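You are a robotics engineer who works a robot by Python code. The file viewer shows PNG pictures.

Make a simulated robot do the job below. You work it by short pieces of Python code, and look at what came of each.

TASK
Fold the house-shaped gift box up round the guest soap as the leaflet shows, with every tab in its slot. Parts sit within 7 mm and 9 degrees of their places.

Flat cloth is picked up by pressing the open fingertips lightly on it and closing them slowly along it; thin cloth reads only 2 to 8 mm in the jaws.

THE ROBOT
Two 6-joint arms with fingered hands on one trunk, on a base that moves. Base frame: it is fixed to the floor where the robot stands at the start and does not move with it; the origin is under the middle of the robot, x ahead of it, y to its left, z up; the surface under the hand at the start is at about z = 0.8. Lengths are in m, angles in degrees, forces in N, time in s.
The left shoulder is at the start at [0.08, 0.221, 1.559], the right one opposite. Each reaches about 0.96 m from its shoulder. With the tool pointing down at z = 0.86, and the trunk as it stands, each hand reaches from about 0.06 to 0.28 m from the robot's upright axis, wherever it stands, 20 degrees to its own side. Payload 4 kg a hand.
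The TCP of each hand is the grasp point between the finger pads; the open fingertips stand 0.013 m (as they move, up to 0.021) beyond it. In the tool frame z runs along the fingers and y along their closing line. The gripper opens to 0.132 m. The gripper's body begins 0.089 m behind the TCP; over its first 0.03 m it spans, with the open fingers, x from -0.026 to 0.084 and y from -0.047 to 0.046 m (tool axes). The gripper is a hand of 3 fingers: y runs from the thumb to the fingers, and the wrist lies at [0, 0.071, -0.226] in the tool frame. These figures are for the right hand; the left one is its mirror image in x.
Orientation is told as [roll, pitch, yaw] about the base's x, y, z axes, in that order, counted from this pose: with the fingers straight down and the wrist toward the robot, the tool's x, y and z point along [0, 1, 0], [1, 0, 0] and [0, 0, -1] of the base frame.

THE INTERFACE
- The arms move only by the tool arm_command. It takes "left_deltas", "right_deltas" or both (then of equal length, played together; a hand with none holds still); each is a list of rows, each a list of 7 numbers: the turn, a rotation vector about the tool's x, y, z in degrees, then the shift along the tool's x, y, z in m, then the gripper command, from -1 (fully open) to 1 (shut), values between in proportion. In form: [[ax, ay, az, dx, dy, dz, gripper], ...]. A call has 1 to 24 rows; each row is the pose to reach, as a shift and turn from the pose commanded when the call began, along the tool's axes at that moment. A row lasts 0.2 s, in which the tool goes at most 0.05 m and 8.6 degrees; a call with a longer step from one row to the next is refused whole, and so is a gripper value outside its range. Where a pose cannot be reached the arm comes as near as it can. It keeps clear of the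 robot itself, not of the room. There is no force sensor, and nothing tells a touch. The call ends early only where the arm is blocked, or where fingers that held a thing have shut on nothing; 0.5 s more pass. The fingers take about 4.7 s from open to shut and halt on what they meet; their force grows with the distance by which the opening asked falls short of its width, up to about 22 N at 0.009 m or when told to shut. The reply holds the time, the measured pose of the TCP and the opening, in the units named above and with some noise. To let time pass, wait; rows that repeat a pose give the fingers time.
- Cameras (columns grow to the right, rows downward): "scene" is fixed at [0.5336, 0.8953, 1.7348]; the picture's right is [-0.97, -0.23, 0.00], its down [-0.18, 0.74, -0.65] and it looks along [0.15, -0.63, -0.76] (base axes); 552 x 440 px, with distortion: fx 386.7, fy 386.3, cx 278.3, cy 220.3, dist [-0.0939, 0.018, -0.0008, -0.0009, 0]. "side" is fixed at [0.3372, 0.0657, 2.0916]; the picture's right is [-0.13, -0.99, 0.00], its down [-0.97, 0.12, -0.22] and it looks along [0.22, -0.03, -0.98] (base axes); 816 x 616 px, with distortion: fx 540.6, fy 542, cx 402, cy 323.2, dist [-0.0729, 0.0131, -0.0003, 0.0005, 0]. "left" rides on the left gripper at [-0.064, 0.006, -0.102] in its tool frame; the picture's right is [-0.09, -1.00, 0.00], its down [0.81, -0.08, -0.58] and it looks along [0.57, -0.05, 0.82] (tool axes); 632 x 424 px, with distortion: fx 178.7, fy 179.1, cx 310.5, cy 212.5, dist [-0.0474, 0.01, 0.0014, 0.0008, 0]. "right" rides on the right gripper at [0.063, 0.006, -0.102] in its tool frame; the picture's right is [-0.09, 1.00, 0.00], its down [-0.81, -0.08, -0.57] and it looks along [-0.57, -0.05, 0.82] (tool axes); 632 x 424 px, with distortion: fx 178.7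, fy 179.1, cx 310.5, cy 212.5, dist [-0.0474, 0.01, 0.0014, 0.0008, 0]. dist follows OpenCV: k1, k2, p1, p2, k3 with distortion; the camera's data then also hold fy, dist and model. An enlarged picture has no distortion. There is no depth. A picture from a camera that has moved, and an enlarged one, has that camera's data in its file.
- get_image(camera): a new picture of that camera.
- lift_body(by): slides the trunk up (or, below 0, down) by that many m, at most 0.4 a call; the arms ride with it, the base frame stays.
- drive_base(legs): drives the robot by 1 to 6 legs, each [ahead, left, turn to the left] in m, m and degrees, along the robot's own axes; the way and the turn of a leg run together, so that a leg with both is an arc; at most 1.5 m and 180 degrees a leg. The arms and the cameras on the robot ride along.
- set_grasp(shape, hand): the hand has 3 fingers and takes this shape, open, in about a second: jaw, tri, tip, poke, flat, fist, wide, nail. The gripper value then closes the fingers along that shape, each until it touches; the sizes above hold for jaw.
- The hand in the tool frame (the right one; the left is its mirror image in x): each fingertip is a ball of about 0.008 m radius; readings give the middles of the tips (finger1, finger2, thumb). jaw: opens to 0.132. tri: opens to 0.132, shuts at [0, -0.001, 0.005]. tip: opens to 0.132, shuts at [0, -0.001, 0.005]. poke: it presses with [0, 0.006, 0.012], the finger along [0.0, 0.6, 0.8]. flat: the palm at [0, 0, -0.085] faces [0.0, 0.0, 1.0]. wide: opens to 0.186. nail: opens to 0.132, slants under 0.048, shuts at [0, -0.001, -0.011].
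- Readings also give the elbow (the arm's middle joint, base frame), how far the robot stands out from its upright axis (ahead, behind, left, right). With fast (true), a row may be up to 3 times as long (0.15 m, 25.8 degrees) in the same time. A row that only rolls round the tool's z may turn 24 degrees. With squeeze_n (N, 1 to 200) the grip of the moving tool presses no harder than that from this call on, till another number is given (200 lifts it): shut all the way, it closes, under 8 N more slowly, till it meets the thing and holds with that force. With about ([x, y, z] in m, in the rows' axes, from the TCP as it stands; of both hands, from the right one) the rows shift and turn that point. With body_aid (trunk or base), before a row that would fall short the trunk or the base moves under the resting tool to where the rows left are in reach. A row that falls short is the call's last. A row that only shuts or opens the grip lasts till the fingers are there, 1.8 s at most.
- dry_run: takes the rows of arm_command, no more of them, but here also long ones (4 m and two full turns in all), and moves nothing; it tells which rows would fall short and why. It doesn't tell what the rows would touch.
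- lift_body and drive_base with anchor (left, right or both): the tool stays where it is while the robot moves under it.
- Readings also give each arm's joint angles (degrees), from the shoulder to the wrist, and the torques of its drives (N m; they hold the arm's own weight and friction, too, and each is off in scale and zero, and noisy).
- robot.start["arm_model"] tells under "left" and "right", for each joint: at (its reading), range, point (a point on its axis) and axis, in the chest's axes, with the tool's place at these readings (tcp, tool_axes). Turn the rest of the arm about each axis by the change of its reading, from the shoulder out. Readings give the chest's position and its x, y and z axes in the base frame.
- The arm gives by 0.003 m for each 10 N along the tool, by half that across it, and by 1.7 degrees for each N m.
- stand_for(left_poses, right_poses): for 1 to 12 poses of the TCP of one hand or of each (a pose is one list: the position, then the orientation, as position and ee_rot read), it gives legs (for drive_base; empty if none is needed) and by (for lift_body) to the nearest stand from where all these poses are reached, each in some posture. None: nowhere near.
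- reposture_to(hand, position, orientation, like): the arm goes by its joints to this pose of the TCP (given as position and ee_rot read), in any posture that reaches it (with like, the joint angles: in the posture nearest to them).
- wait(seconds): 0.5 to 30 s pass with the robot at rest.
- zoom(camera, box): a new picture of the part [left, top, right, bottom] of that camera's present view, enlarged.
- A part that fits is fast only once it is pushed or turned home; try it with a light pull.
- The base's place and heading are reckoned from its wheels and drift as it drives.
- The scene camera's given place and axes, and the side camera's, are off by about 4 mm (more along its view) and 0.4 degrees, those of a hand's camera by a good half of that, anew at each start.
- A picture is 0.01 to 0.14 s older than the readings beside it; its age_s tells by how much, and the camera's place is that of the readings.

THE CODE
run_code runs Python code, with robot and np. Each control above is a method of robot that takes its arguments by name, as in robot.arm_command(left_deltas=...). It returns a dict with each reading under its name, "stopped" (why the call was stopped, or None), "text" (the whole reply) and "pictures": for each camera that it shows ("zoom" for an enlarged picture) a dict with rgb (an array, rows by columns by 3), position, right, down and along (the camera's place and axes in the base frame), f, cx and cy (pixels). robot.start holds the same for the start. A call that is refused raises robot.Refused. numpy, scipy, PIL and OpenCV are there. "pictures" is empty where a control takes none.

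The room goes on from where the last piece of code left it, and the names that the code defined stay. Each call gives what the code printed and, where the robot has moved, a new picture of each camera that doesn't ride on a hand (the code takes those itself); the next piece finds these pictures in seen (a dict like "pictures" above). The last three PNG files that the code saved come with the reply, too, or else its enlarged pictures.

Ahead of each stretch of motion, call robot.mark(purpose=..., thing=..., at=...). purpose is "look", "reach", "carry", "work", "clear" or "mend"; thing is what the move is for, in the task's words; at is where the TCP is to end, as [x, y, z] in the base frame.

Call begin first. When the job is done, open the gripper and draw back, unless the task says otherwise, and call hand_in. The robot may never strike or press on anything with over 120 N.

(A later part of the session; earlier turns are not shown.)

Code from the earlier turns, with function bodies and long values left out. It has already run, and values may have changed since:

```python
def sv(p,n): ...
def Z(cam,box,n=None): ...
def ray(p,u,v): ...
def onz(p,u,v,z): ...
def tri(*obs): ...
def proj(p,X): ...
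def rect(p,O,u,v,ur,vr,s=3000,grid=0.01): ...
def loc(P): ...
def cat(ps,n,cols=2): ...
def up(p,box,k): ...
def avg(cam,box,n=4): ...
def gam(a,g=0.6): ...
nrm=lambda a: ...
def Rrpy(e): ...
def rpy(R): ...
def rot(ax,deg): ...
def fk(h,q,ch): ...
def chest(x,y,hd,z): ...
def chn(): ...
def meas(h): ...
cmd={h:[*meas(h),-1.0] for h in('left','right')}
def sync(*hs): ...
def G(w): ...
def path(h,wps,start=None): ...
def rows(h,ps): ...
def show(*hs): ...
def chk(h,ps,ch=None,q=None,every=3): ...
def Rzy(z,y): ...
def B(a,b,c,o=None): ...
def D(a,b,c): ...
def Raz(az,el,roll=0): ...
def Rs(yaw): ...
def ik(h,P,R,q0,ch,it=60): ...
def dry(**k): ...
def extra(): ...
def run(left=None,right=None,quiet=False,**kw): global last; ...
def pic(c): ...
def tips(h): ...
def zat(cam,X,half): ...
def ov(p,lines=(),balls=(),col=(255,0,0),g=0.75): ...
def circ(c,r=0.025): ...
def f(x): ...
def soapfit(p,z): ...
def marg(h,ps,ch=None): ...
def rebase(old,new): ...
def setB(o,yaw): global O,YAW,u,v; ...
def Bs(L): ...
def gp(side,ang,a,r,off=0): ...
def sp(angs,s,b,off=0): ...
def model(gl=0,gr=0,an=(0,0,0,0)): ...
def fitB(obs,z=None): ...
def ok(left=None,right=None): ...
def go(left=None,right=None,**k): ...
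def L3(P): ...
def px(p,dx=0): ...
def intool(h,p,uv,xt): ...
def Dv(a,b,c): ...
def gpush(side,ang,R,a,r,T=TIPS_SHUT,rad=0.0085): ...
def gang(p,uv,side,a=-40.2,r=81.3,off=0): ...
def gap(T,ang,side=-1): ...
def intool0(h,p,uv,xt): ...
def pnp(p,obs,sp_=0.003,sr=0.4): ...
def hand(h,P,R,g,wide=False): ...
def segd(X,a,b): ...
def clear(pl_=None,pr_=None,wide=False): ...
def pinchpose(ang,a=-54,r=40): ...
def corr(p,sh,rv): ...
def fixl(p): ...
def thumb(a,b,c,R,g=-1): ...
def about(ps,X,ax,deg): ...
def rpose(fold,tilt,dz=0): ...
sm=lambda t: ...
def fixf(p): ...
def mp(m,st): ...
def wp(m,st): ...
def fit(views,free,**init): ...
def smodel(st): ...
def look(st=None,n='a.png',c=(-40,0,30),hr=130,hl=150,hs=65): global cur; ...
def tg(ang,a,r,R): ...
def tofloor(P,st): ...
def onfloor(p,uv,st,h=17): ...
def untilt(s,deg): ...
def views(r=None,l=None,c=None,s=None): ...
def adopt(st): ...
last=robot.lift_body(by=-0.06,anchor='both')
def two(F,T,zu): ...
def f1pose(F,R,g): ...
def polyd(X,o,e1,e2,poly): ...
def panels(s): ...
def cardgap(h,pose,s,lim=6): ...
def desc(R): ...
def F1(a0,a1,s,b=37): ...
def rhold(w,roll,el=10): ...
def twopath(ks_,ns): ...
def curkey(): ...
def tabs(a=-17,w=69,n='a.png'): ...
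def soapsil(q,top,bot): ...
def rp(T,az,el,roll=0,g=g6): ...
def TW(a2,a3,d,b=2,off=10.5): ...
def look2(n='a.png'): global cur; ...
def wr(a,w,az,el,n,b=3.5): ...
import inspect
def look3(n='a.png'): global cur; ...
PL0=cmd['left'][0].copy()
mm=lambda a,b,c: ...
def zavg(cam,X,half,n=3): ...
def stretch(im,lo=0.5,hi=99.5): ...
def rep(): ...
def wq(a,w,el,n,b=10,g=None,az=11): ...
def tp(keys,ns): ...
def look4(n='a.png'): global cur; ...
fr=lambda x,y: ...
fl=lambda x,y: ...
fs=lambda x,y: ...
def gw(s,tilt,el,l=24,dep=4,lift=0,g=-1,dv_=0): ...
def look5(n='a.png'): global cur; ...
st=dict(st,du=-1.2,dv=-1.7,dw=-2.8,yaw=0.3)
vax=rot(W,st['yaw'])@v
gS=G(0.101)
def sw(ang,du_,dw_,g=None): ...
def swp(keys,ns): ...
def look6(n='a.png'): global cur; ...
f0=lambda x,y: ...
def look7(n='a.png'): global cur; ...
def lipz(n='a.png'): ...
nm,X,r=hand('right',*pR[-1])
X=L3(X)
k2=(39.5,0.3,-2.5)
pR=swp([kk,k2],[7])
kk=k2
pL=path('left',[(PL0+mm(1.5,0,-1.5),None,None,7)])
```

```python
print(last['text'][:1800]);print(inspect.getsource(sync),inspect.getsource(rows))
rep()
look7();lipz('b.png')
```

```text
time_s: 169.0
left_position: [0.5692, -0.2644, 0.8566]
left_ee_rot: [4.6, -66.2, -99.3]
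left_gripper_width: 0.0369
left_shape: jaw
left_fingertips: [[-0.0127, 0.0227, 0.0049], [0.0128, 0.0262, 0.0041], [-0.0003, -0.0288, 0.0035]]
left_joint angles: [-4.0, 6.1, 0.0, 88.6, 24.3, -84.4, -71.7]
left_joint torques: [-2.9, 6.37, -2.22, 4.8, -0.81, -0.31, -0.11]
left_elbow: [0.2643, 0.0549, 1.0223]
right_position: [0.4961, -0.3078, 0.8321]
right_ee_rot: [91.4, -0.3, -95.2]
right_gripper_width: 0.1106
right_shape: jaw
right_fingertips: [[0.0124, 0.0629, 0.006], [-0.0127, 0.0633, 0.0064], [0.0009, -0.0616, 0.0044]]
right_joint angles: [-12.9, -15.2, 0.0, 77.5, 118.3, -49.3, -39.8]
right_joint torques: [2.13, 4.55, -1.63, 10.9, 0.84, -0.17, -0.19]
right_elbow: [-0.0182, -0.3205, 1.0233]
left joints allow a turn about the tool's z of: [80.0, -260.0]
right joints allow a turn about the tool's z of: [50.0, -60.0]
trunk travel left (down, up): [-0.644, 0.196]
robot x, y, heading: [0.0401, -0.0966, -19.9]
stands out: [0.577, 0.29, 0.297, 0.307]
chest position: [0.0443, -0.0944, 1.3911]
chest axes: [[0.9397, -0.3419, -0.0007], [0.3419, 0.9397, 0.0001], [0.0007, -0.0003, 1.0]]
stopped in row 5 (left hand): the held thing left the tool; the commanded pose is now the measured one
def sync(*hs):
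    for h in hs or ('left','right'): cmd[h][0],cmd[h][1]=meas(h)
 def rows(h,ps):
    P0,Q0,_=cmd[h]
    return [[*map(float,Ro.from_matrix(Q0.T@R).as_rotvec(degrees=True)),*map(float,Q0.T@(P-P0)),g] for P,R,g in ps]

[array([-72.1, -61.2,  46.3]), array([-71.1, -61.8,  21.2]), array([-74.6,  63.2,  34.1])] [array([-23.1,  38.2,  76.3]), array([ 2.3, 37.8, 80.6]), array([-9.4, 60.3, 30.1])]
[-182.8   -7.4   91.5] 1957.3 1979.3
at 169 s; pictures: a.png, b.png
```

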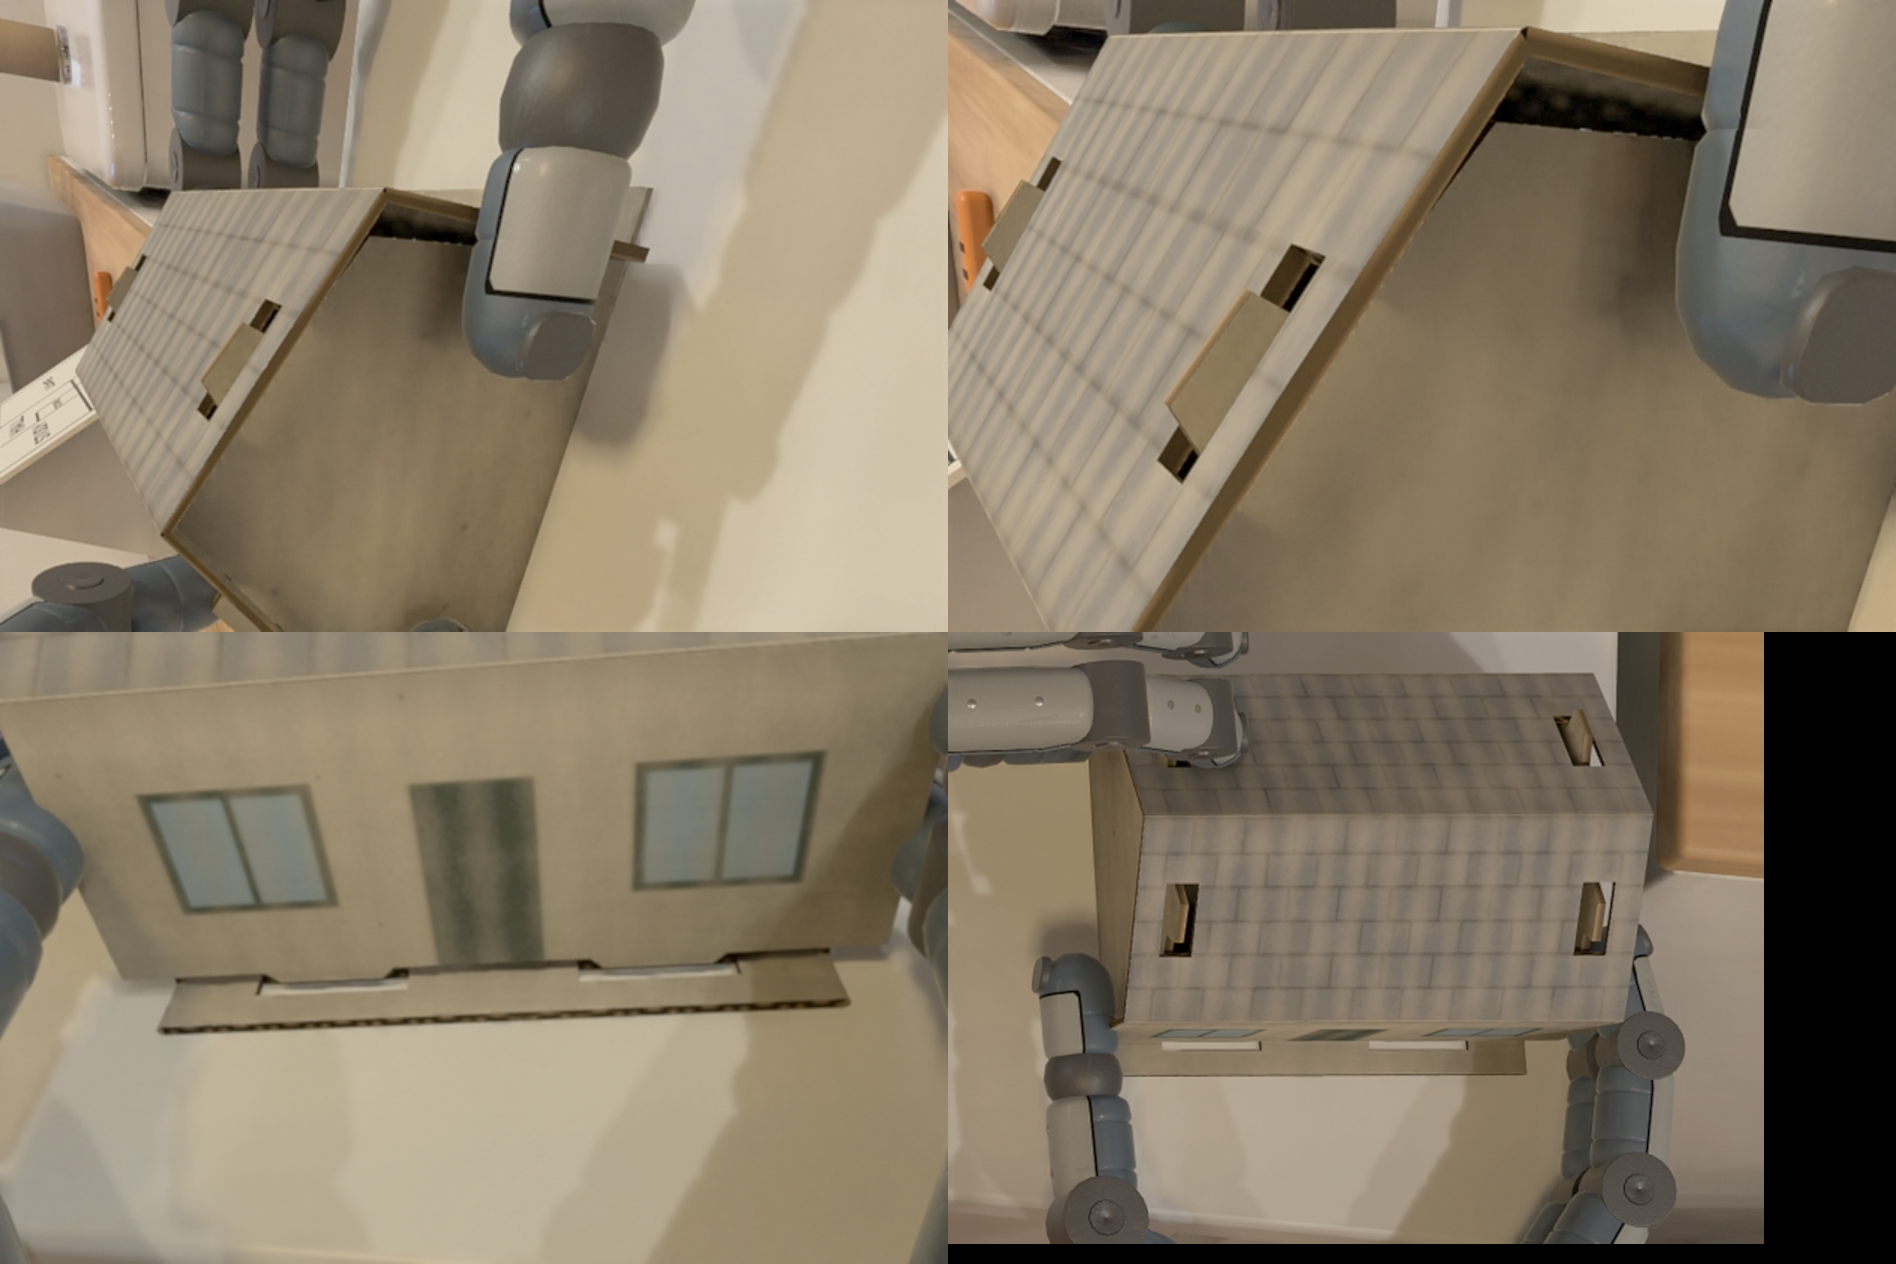

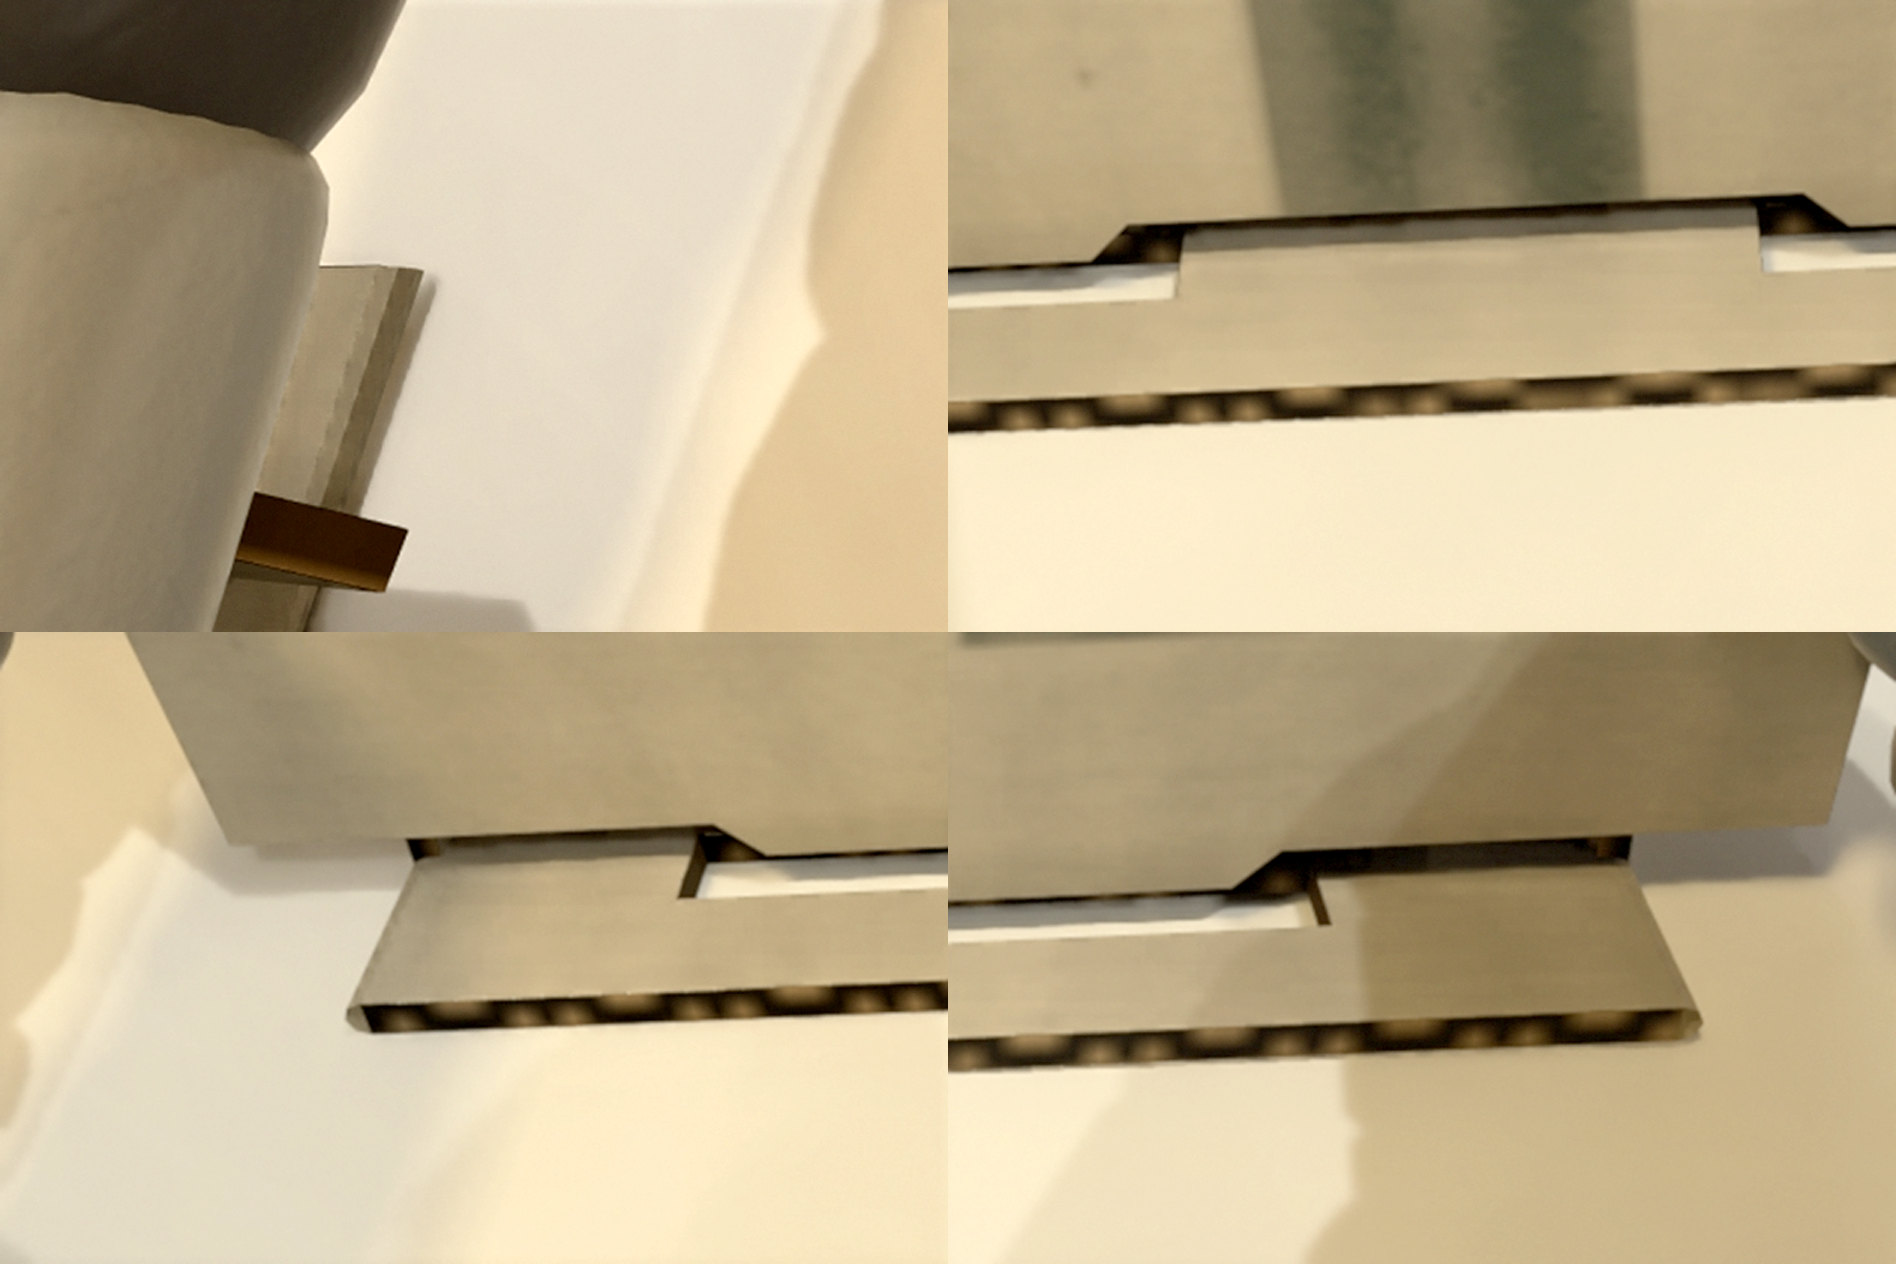

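```python
sync();print(cmd['left'][2],cmd['right'][2],gS)
P,R=meas('right');Tb=wp(('f',-80,0),st);Q=rot(-vax,-2.5)
pe=[Tb+Q@(P-Tb)+mm(2,0,-9),Q@R,gS]
PL1=cmd['left'][0].copy()
pR=path('right',[(*pe,6)]);pL=path('left',[(PL1+mm(0,0,-1),None,None,6)])
robot.mark(purpose='work',thing='gift box front wall tabs',at=[float(x) for x in pe[0]])
go(left=pL,right=pR)
rep()
look7();lipz('b.png')
```

```text
0.43455132487452053 -0.5303030303030303 -0.5303030303030303
left min [ -4.   7.   0.  87.  24. -84. -72.] max [ -4.   7.   0.  88.  24. -84. -72.] step 1.0 err 0.0002
right min [-12. -15.   0.  77. 116. -49. -39.] max [-12. -14.   0.  77. 117. -48. -36.] step 1.0 err 0.0001
left [ 0.5699 -0.2645  0.8554] [4.8, -66.2, -99.5] w 0.0364 err mm [ 0.7 -0.1 -0.2] deg [-0.  -0.1 -0. ] 
   q [-4.0, 6.1, 0.0, 88.4, 24.3, -84.2, -71.8] tq [-3.91, 6.22, -1.95, 5.41, -0.04, -0.5, -0.31] 
   tips [[-0.0119, 0.025, 0.005], [0.0128, 0.0262, 0.0041], [0.0004, -0.0269, 0.0042]]
right [ 0.5003 -0.307   0.8272] [89.3, -0.1, -95.2] w 0.1099 err mm [0.8 1.2 4.2] deg [ 0.1 -0.4 -0. ] 
   q [-12.8, -15.0, 0.0, 78.1, 116.0, -48.1, -36.3] tq [1.81, 2.73, -1.32, 4.11, 0.37, 0.82, 0.41] 
   tips [[0.0124, 0.0629, 0.006], [-0.0117, 0.0614, 0.0064], [0.0009, -0.0616, 0.0044]]
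t 170.9 chest [0.0439, -0.094, 1.3913] base [0.0401, -0.0966, -19.9] stopped None
[array([-67.6, -60. ,  40.9]), array([-67.5, -58.6,  16.8]), array([-70.4,  64.4,  29.2])] [array([-21.7,  37.2,  77.2]), array([ 2.9, 37.8, 79.5]), array([-8. , 58.9, 30.4])]
[-177.3   -7.8   90.5] 1976.4 1974.8
at 171 s; pictures: scene, side, a.png, b.png
```

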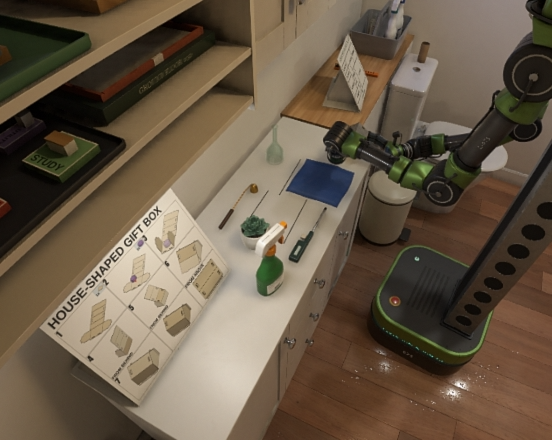

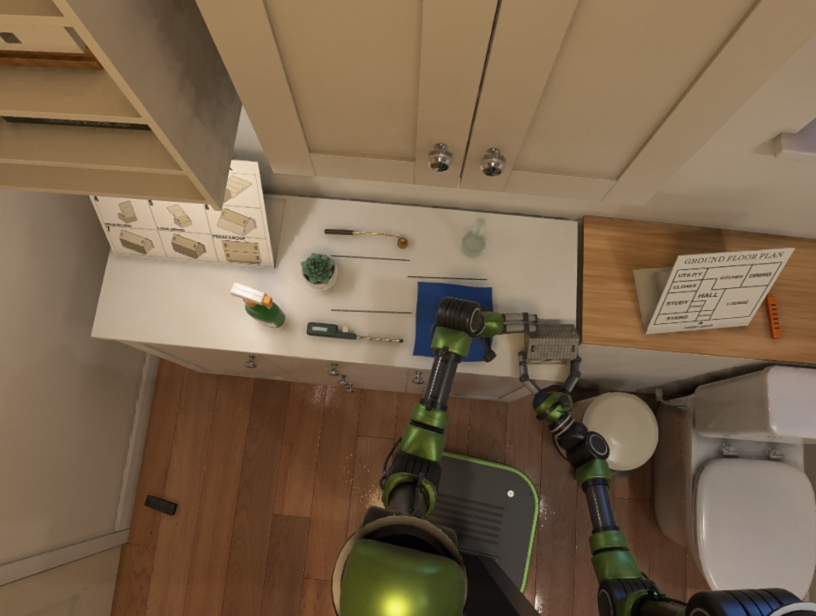

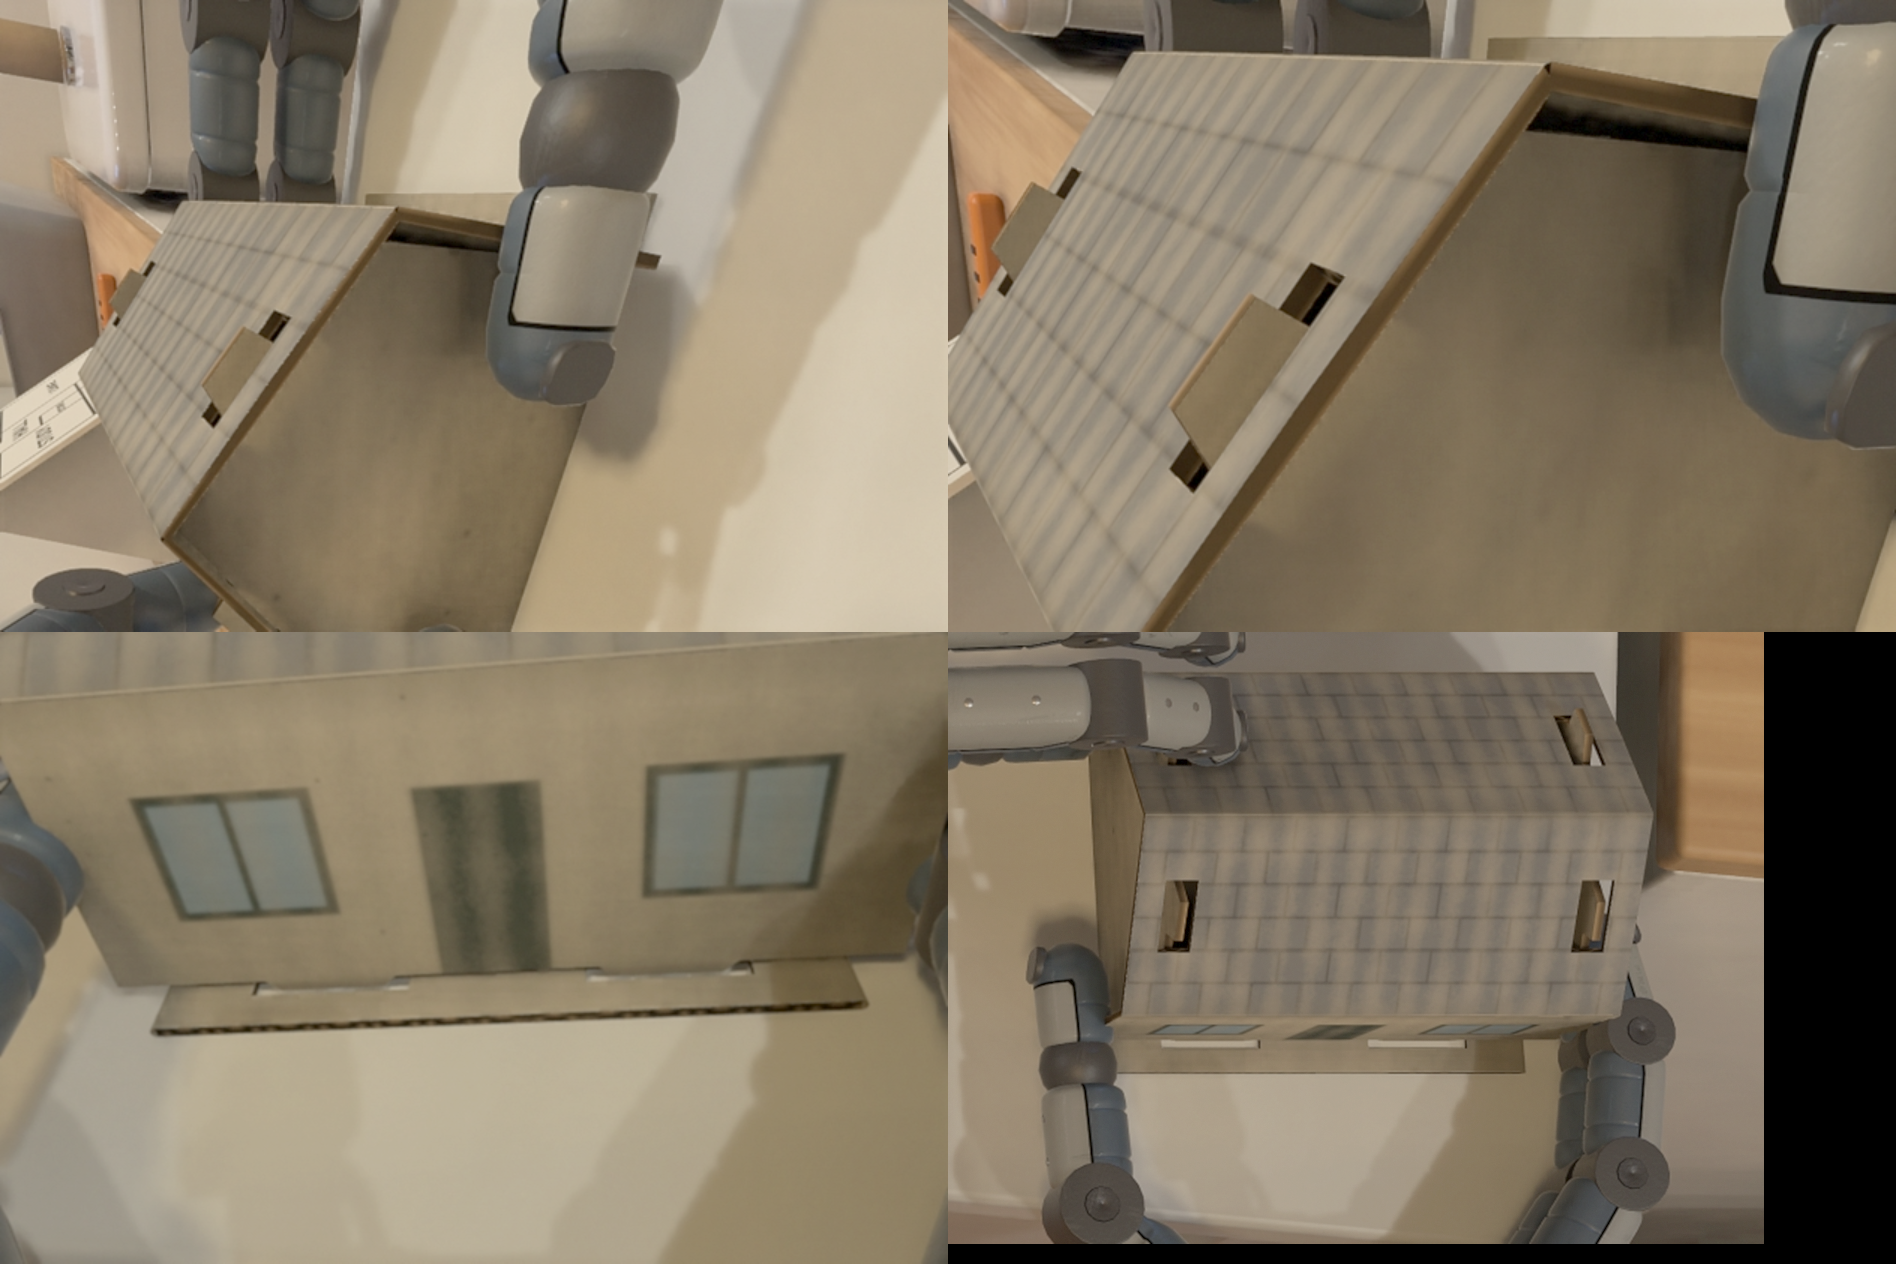

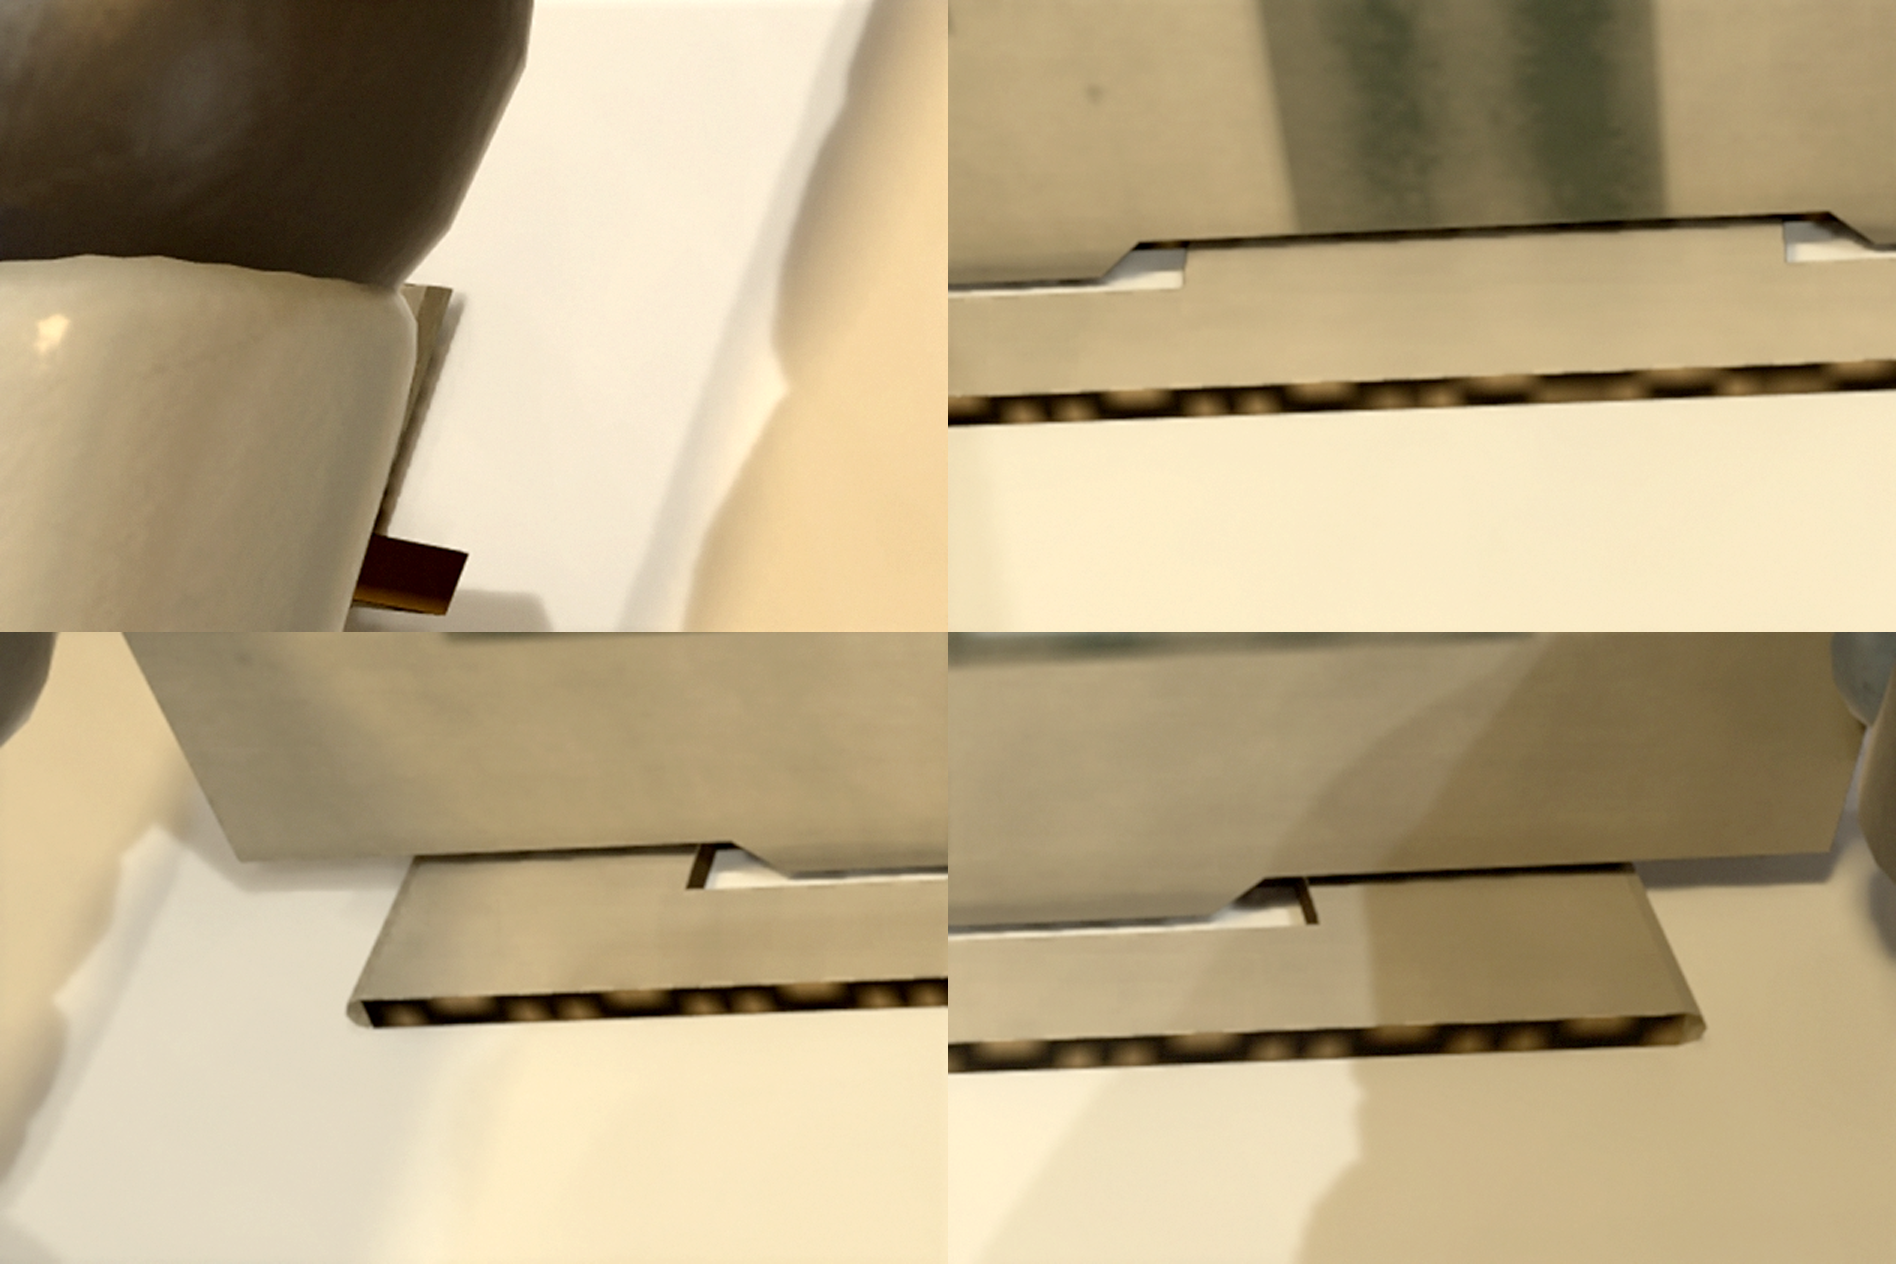

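```python
P,R,_=cmd['right'];Q=rot(-vax,-3)
pe=[Tb+Q@(P-Tb)+mm(-0.8,0,-2),Q@R,gS]
pR=path('right',[(*pe,4)])
robot.mark(purpose='work',thing='gift box front wall tabs',at=[float(x) for x in pe[0]])
go(right=pR)
rep()
look7();lipz('b.png')
```

```text
right min [-12. -15.   0.  77. 112. -48. -35.] max [-12. -14.   0.  79. 115. -47. -31.] step 1.0 err 0.0001
right [ 0.5004 -0.3072  0.826 ] [86.4, -0.1, -95.4] w 0.1103 err mm [0.4 1.  5.3] deg [ 0.1 -0.5 -0.2] 
   q [-13.1, -15.6, 0.0, 80.5, 112.1, -45.8, -30.7] tq [0.74, 1.32, -2.16, 4.24, 0.06, 0.61, 0.51] 
   tips [[0.0124, 0.0629, 0.006], [-0.0117, 0.0614, 0.0064], [0.0009, -0.0616, 0.0044]]
t 172.4 chest [0.0438, -0.0942, 1.3913] base [0.0401, -0.0966, -19.9] stopped None
[array([-67.1, -60.2,  39.4]), array([-68.2, -58.8,  15.3]), array([-70.1,  64.2,  27.8])] [array([-22. ,  37.3,  76.7]), array([ 2.7, 37.9, 79.1]), array([-8.2, 59.1, 30. ])]
[-173.    -8.    93.3] 1979.3 1979.3
at 172 s; pictures: scene, side, a.png, b.png
```

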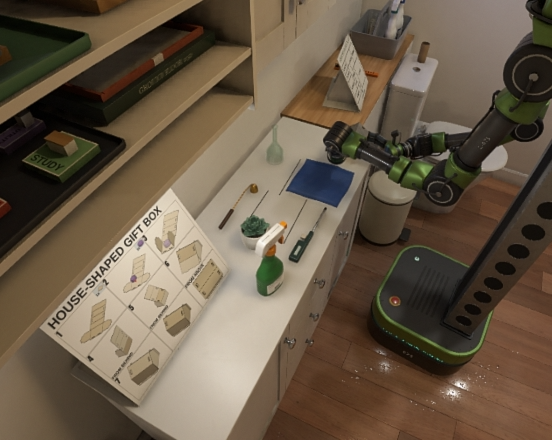

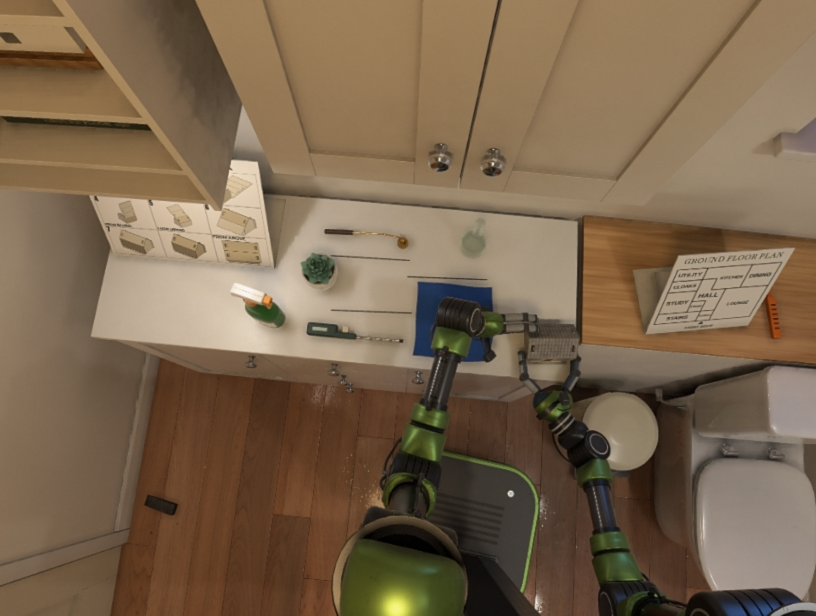

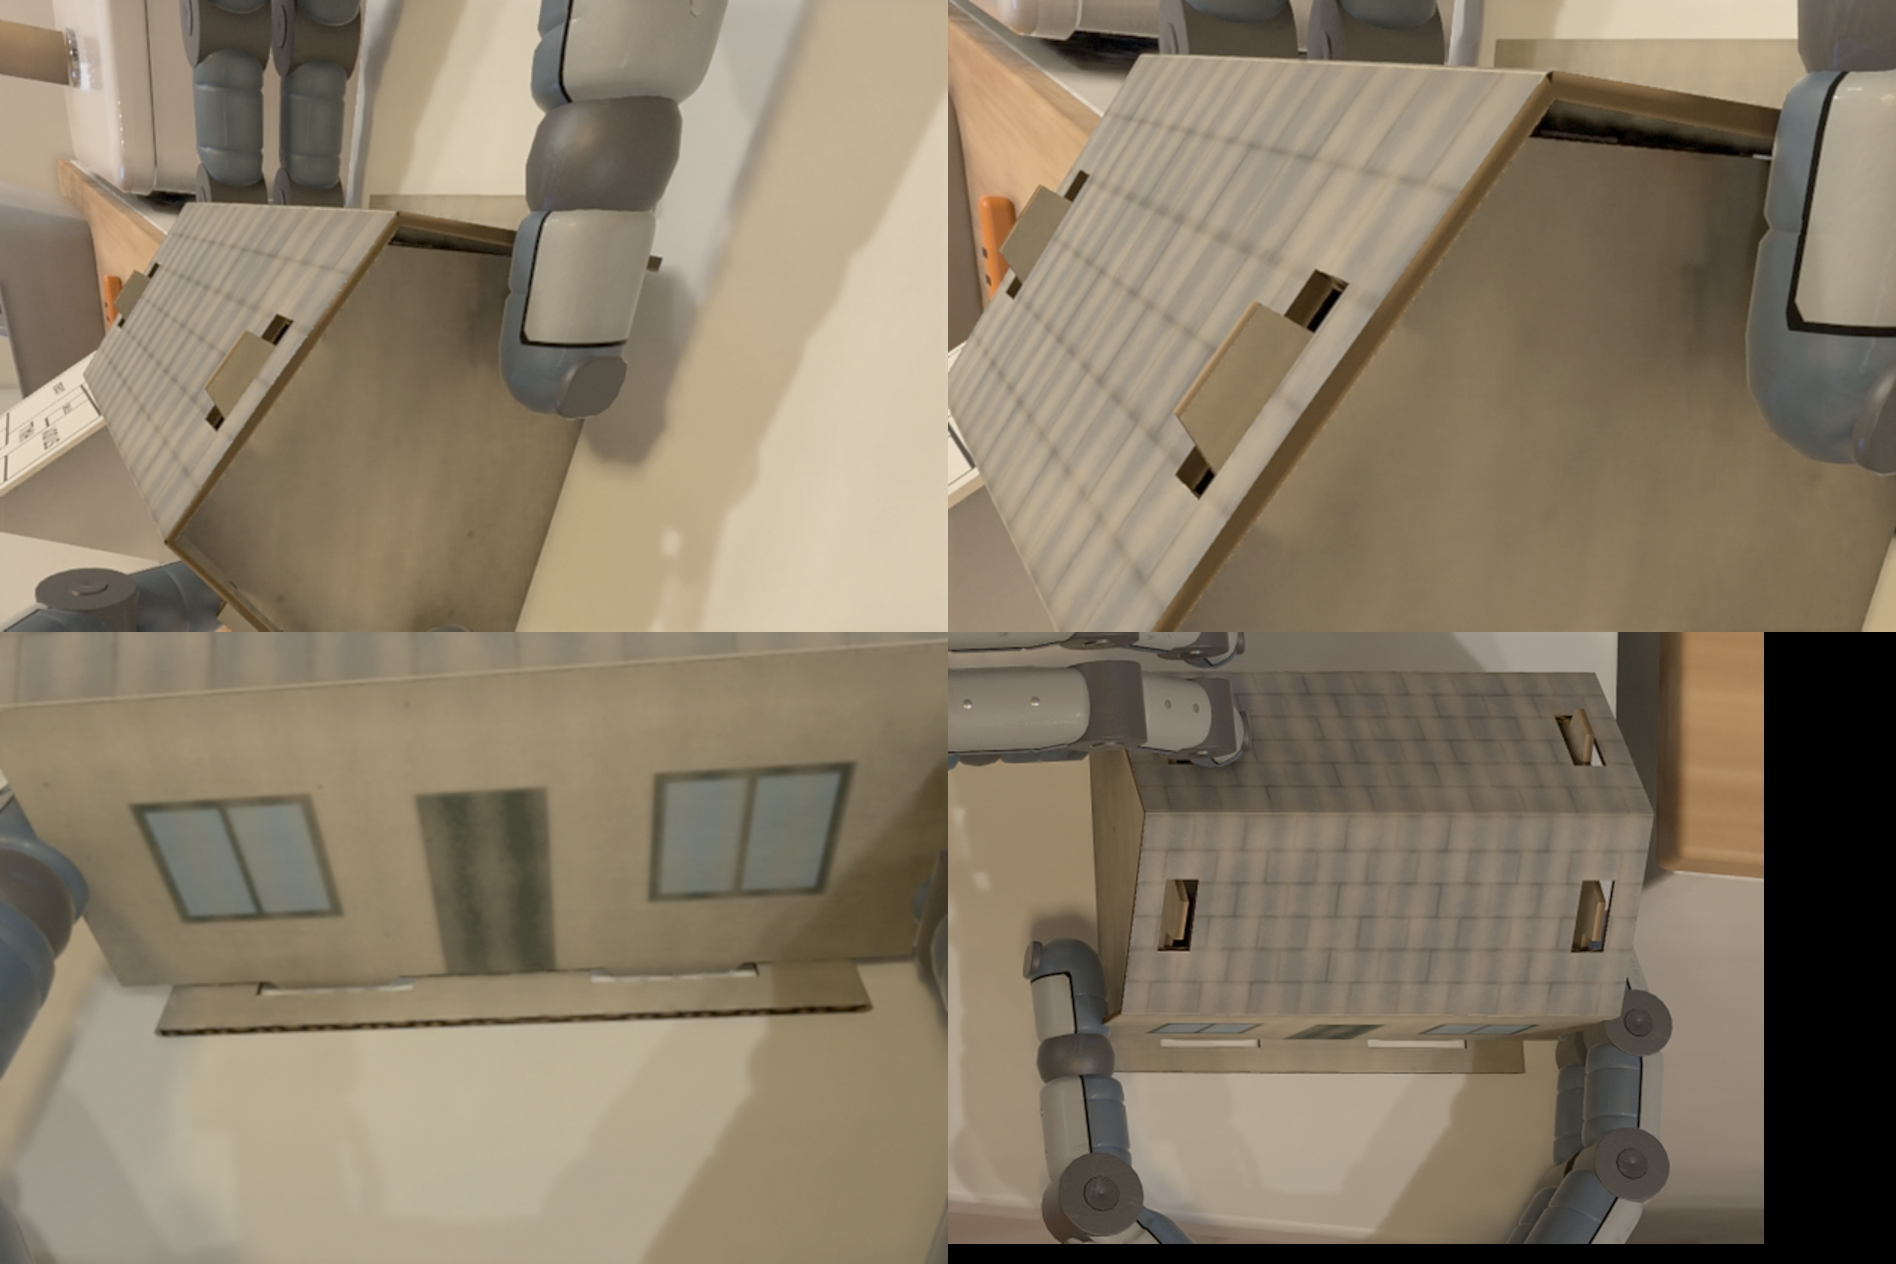

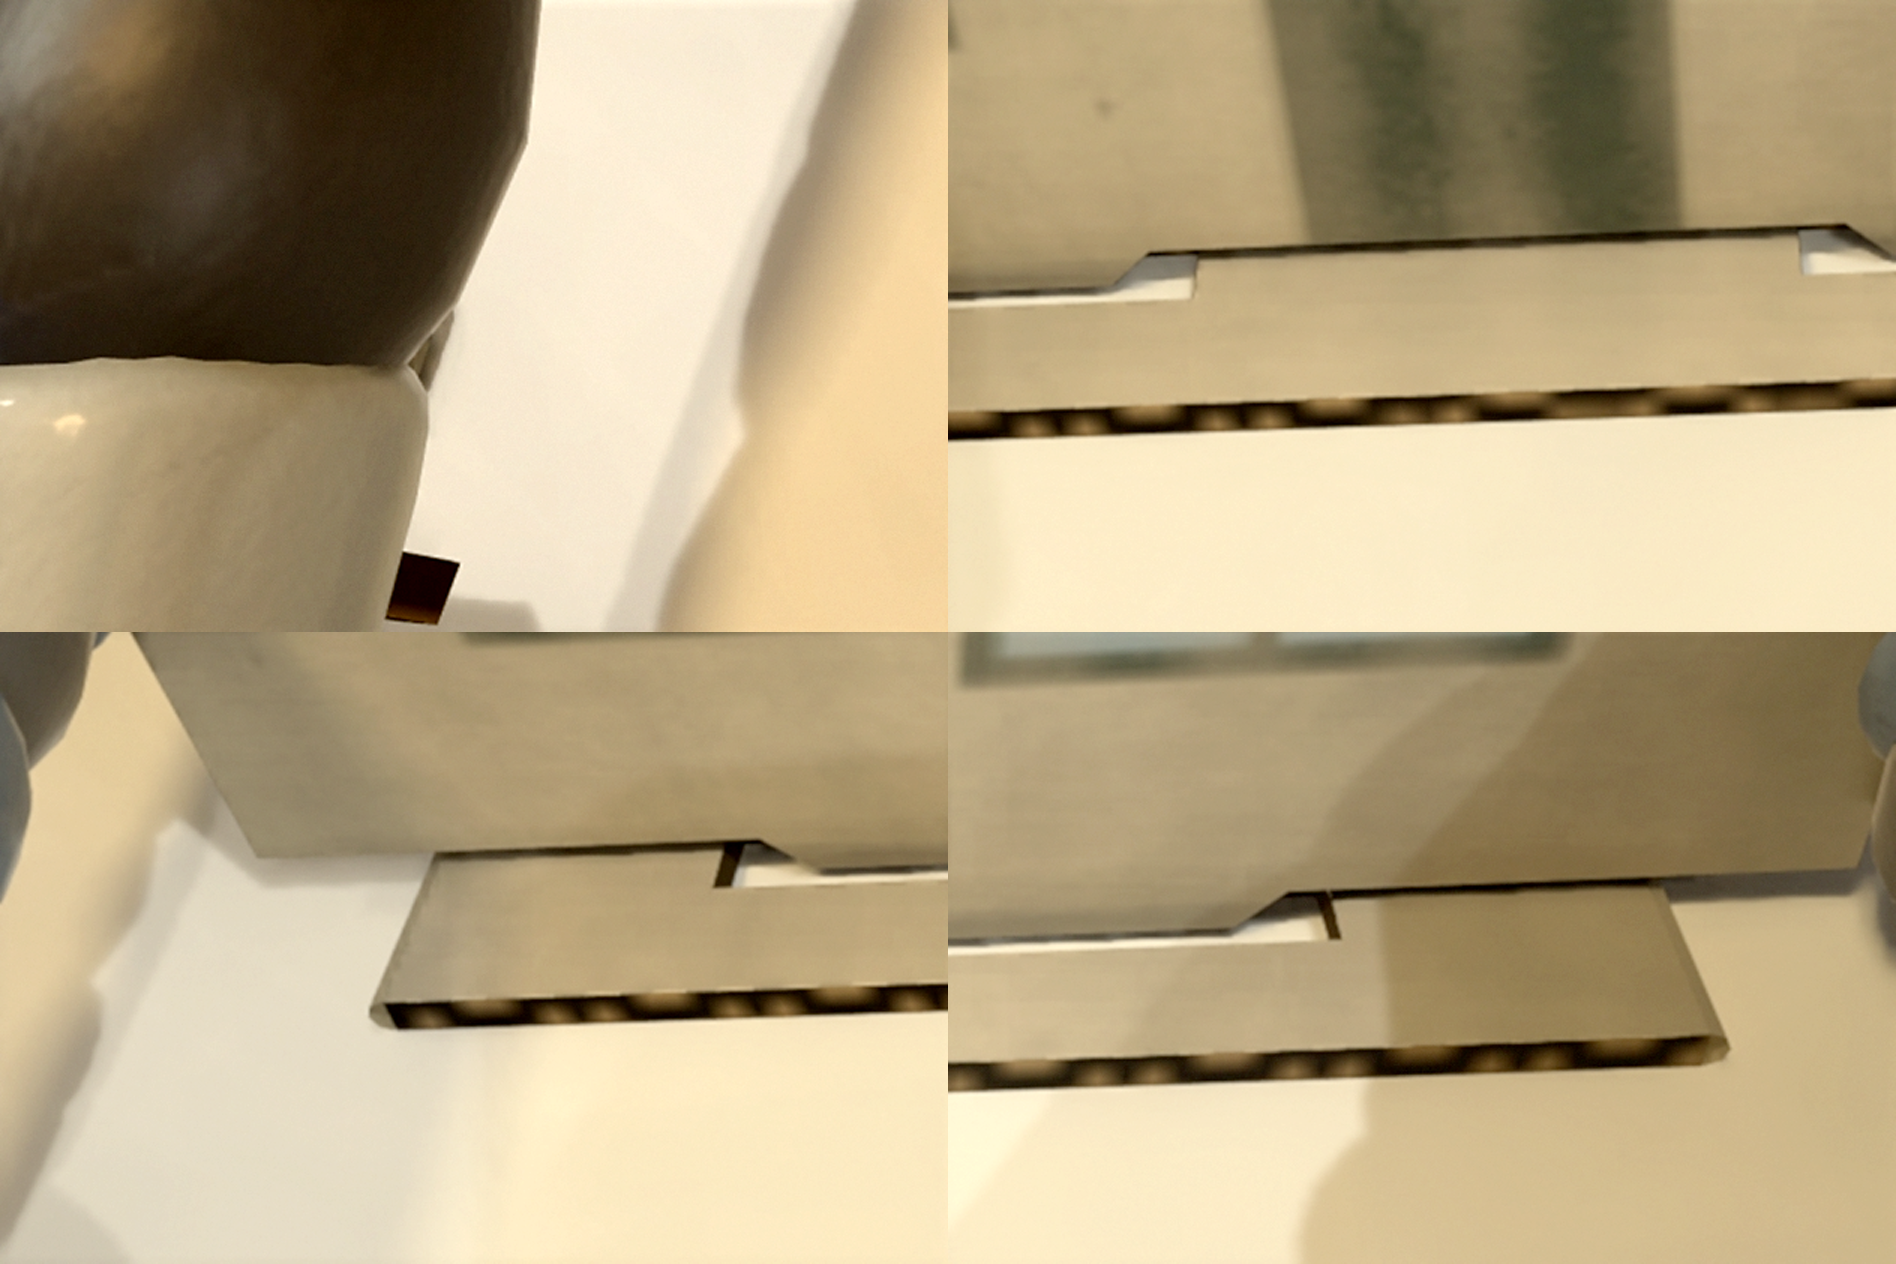

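```python
P,R,_=cmd['right']
pe=[P+mm(-1.5,0,6.5),R,gS]
pR=path('right',[(*pe,5)]);pL=path('left',[(PL1+mm(-0.5,0,-3),None,None,3),(None,None,None,2)])
robot.mark(purpose='work',thing='gift box front wall tabs',at=[float(x) for x in pe[0]])
go(left=pL,right=pR)
rep()
look7();lipz('b.png')
```

```text
left min [ -4.   7.   0.  87.  24. -84. -72.] max [ -4.   7.   0.  87.  24. -84. -72.] step 1.0 err 0.0001
right min [-12. -16.   0.  80. 111. -46. -30.] max [-12. -15.   0.  81. 111. -46. -29.] step 1.0 err 0.0001
left [ 0.5688 -0.2634  0.8539] [5.3, -66.3, -100.2] w 0.0372 err mm [0.1 0.9 0.3] deg [-0.1 -0.3 -0.3] 
   q [-3.9, 6.0, 0.0, 88.3, 24.3, -83.9, -72.3] tq [-3.27, 7.68, -2.13, 6.13, -0.08, -0.01, 0.09] 
   tips [[-0.0122, 0.0277, 0.0046], [0.0128, 0.0262, 0.0041], [-0.0007, -0.0278, 0.004]]
right [ 0.4999 -0.3086  0.8272] [85.9, -0.3, -95.4] w 0.11 err mm [ 1.4 -0.6  0. ] deg [-0.   0.  -0.2] 
   q [-12.9, -16.3, 0.0, 81.7, 111.2, -45.5, -29.5] tq [2.08, 3.7, -1.66, 10.24, 0.76, -0.32, -0.27] 
   tips [[0.0118, 0.0613, 0.0062], [-0.0117, 0.0614, 0.0064], [0.0009, -0.0616, 0.0044]]
t 174.1 chest [0.0446, -0.094, 1.391] base [0.0402, -0.0966, -19.9] stopped None
[array([-67.2, -60.1,  40.1]), array([-68.6, -60.3,  16.7]), array([-70.4,  62.8,  28.8])] [array([-23.4,  37.5,  78.3]), array([ 1.6, 38.7, 78. ]), array([-10.2,  60.4,  28.1])]
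[-175.4   -8.3   96.6] 1961.7 1979.3
at 174 s; pictures: scene, side, a.png, b.png
```

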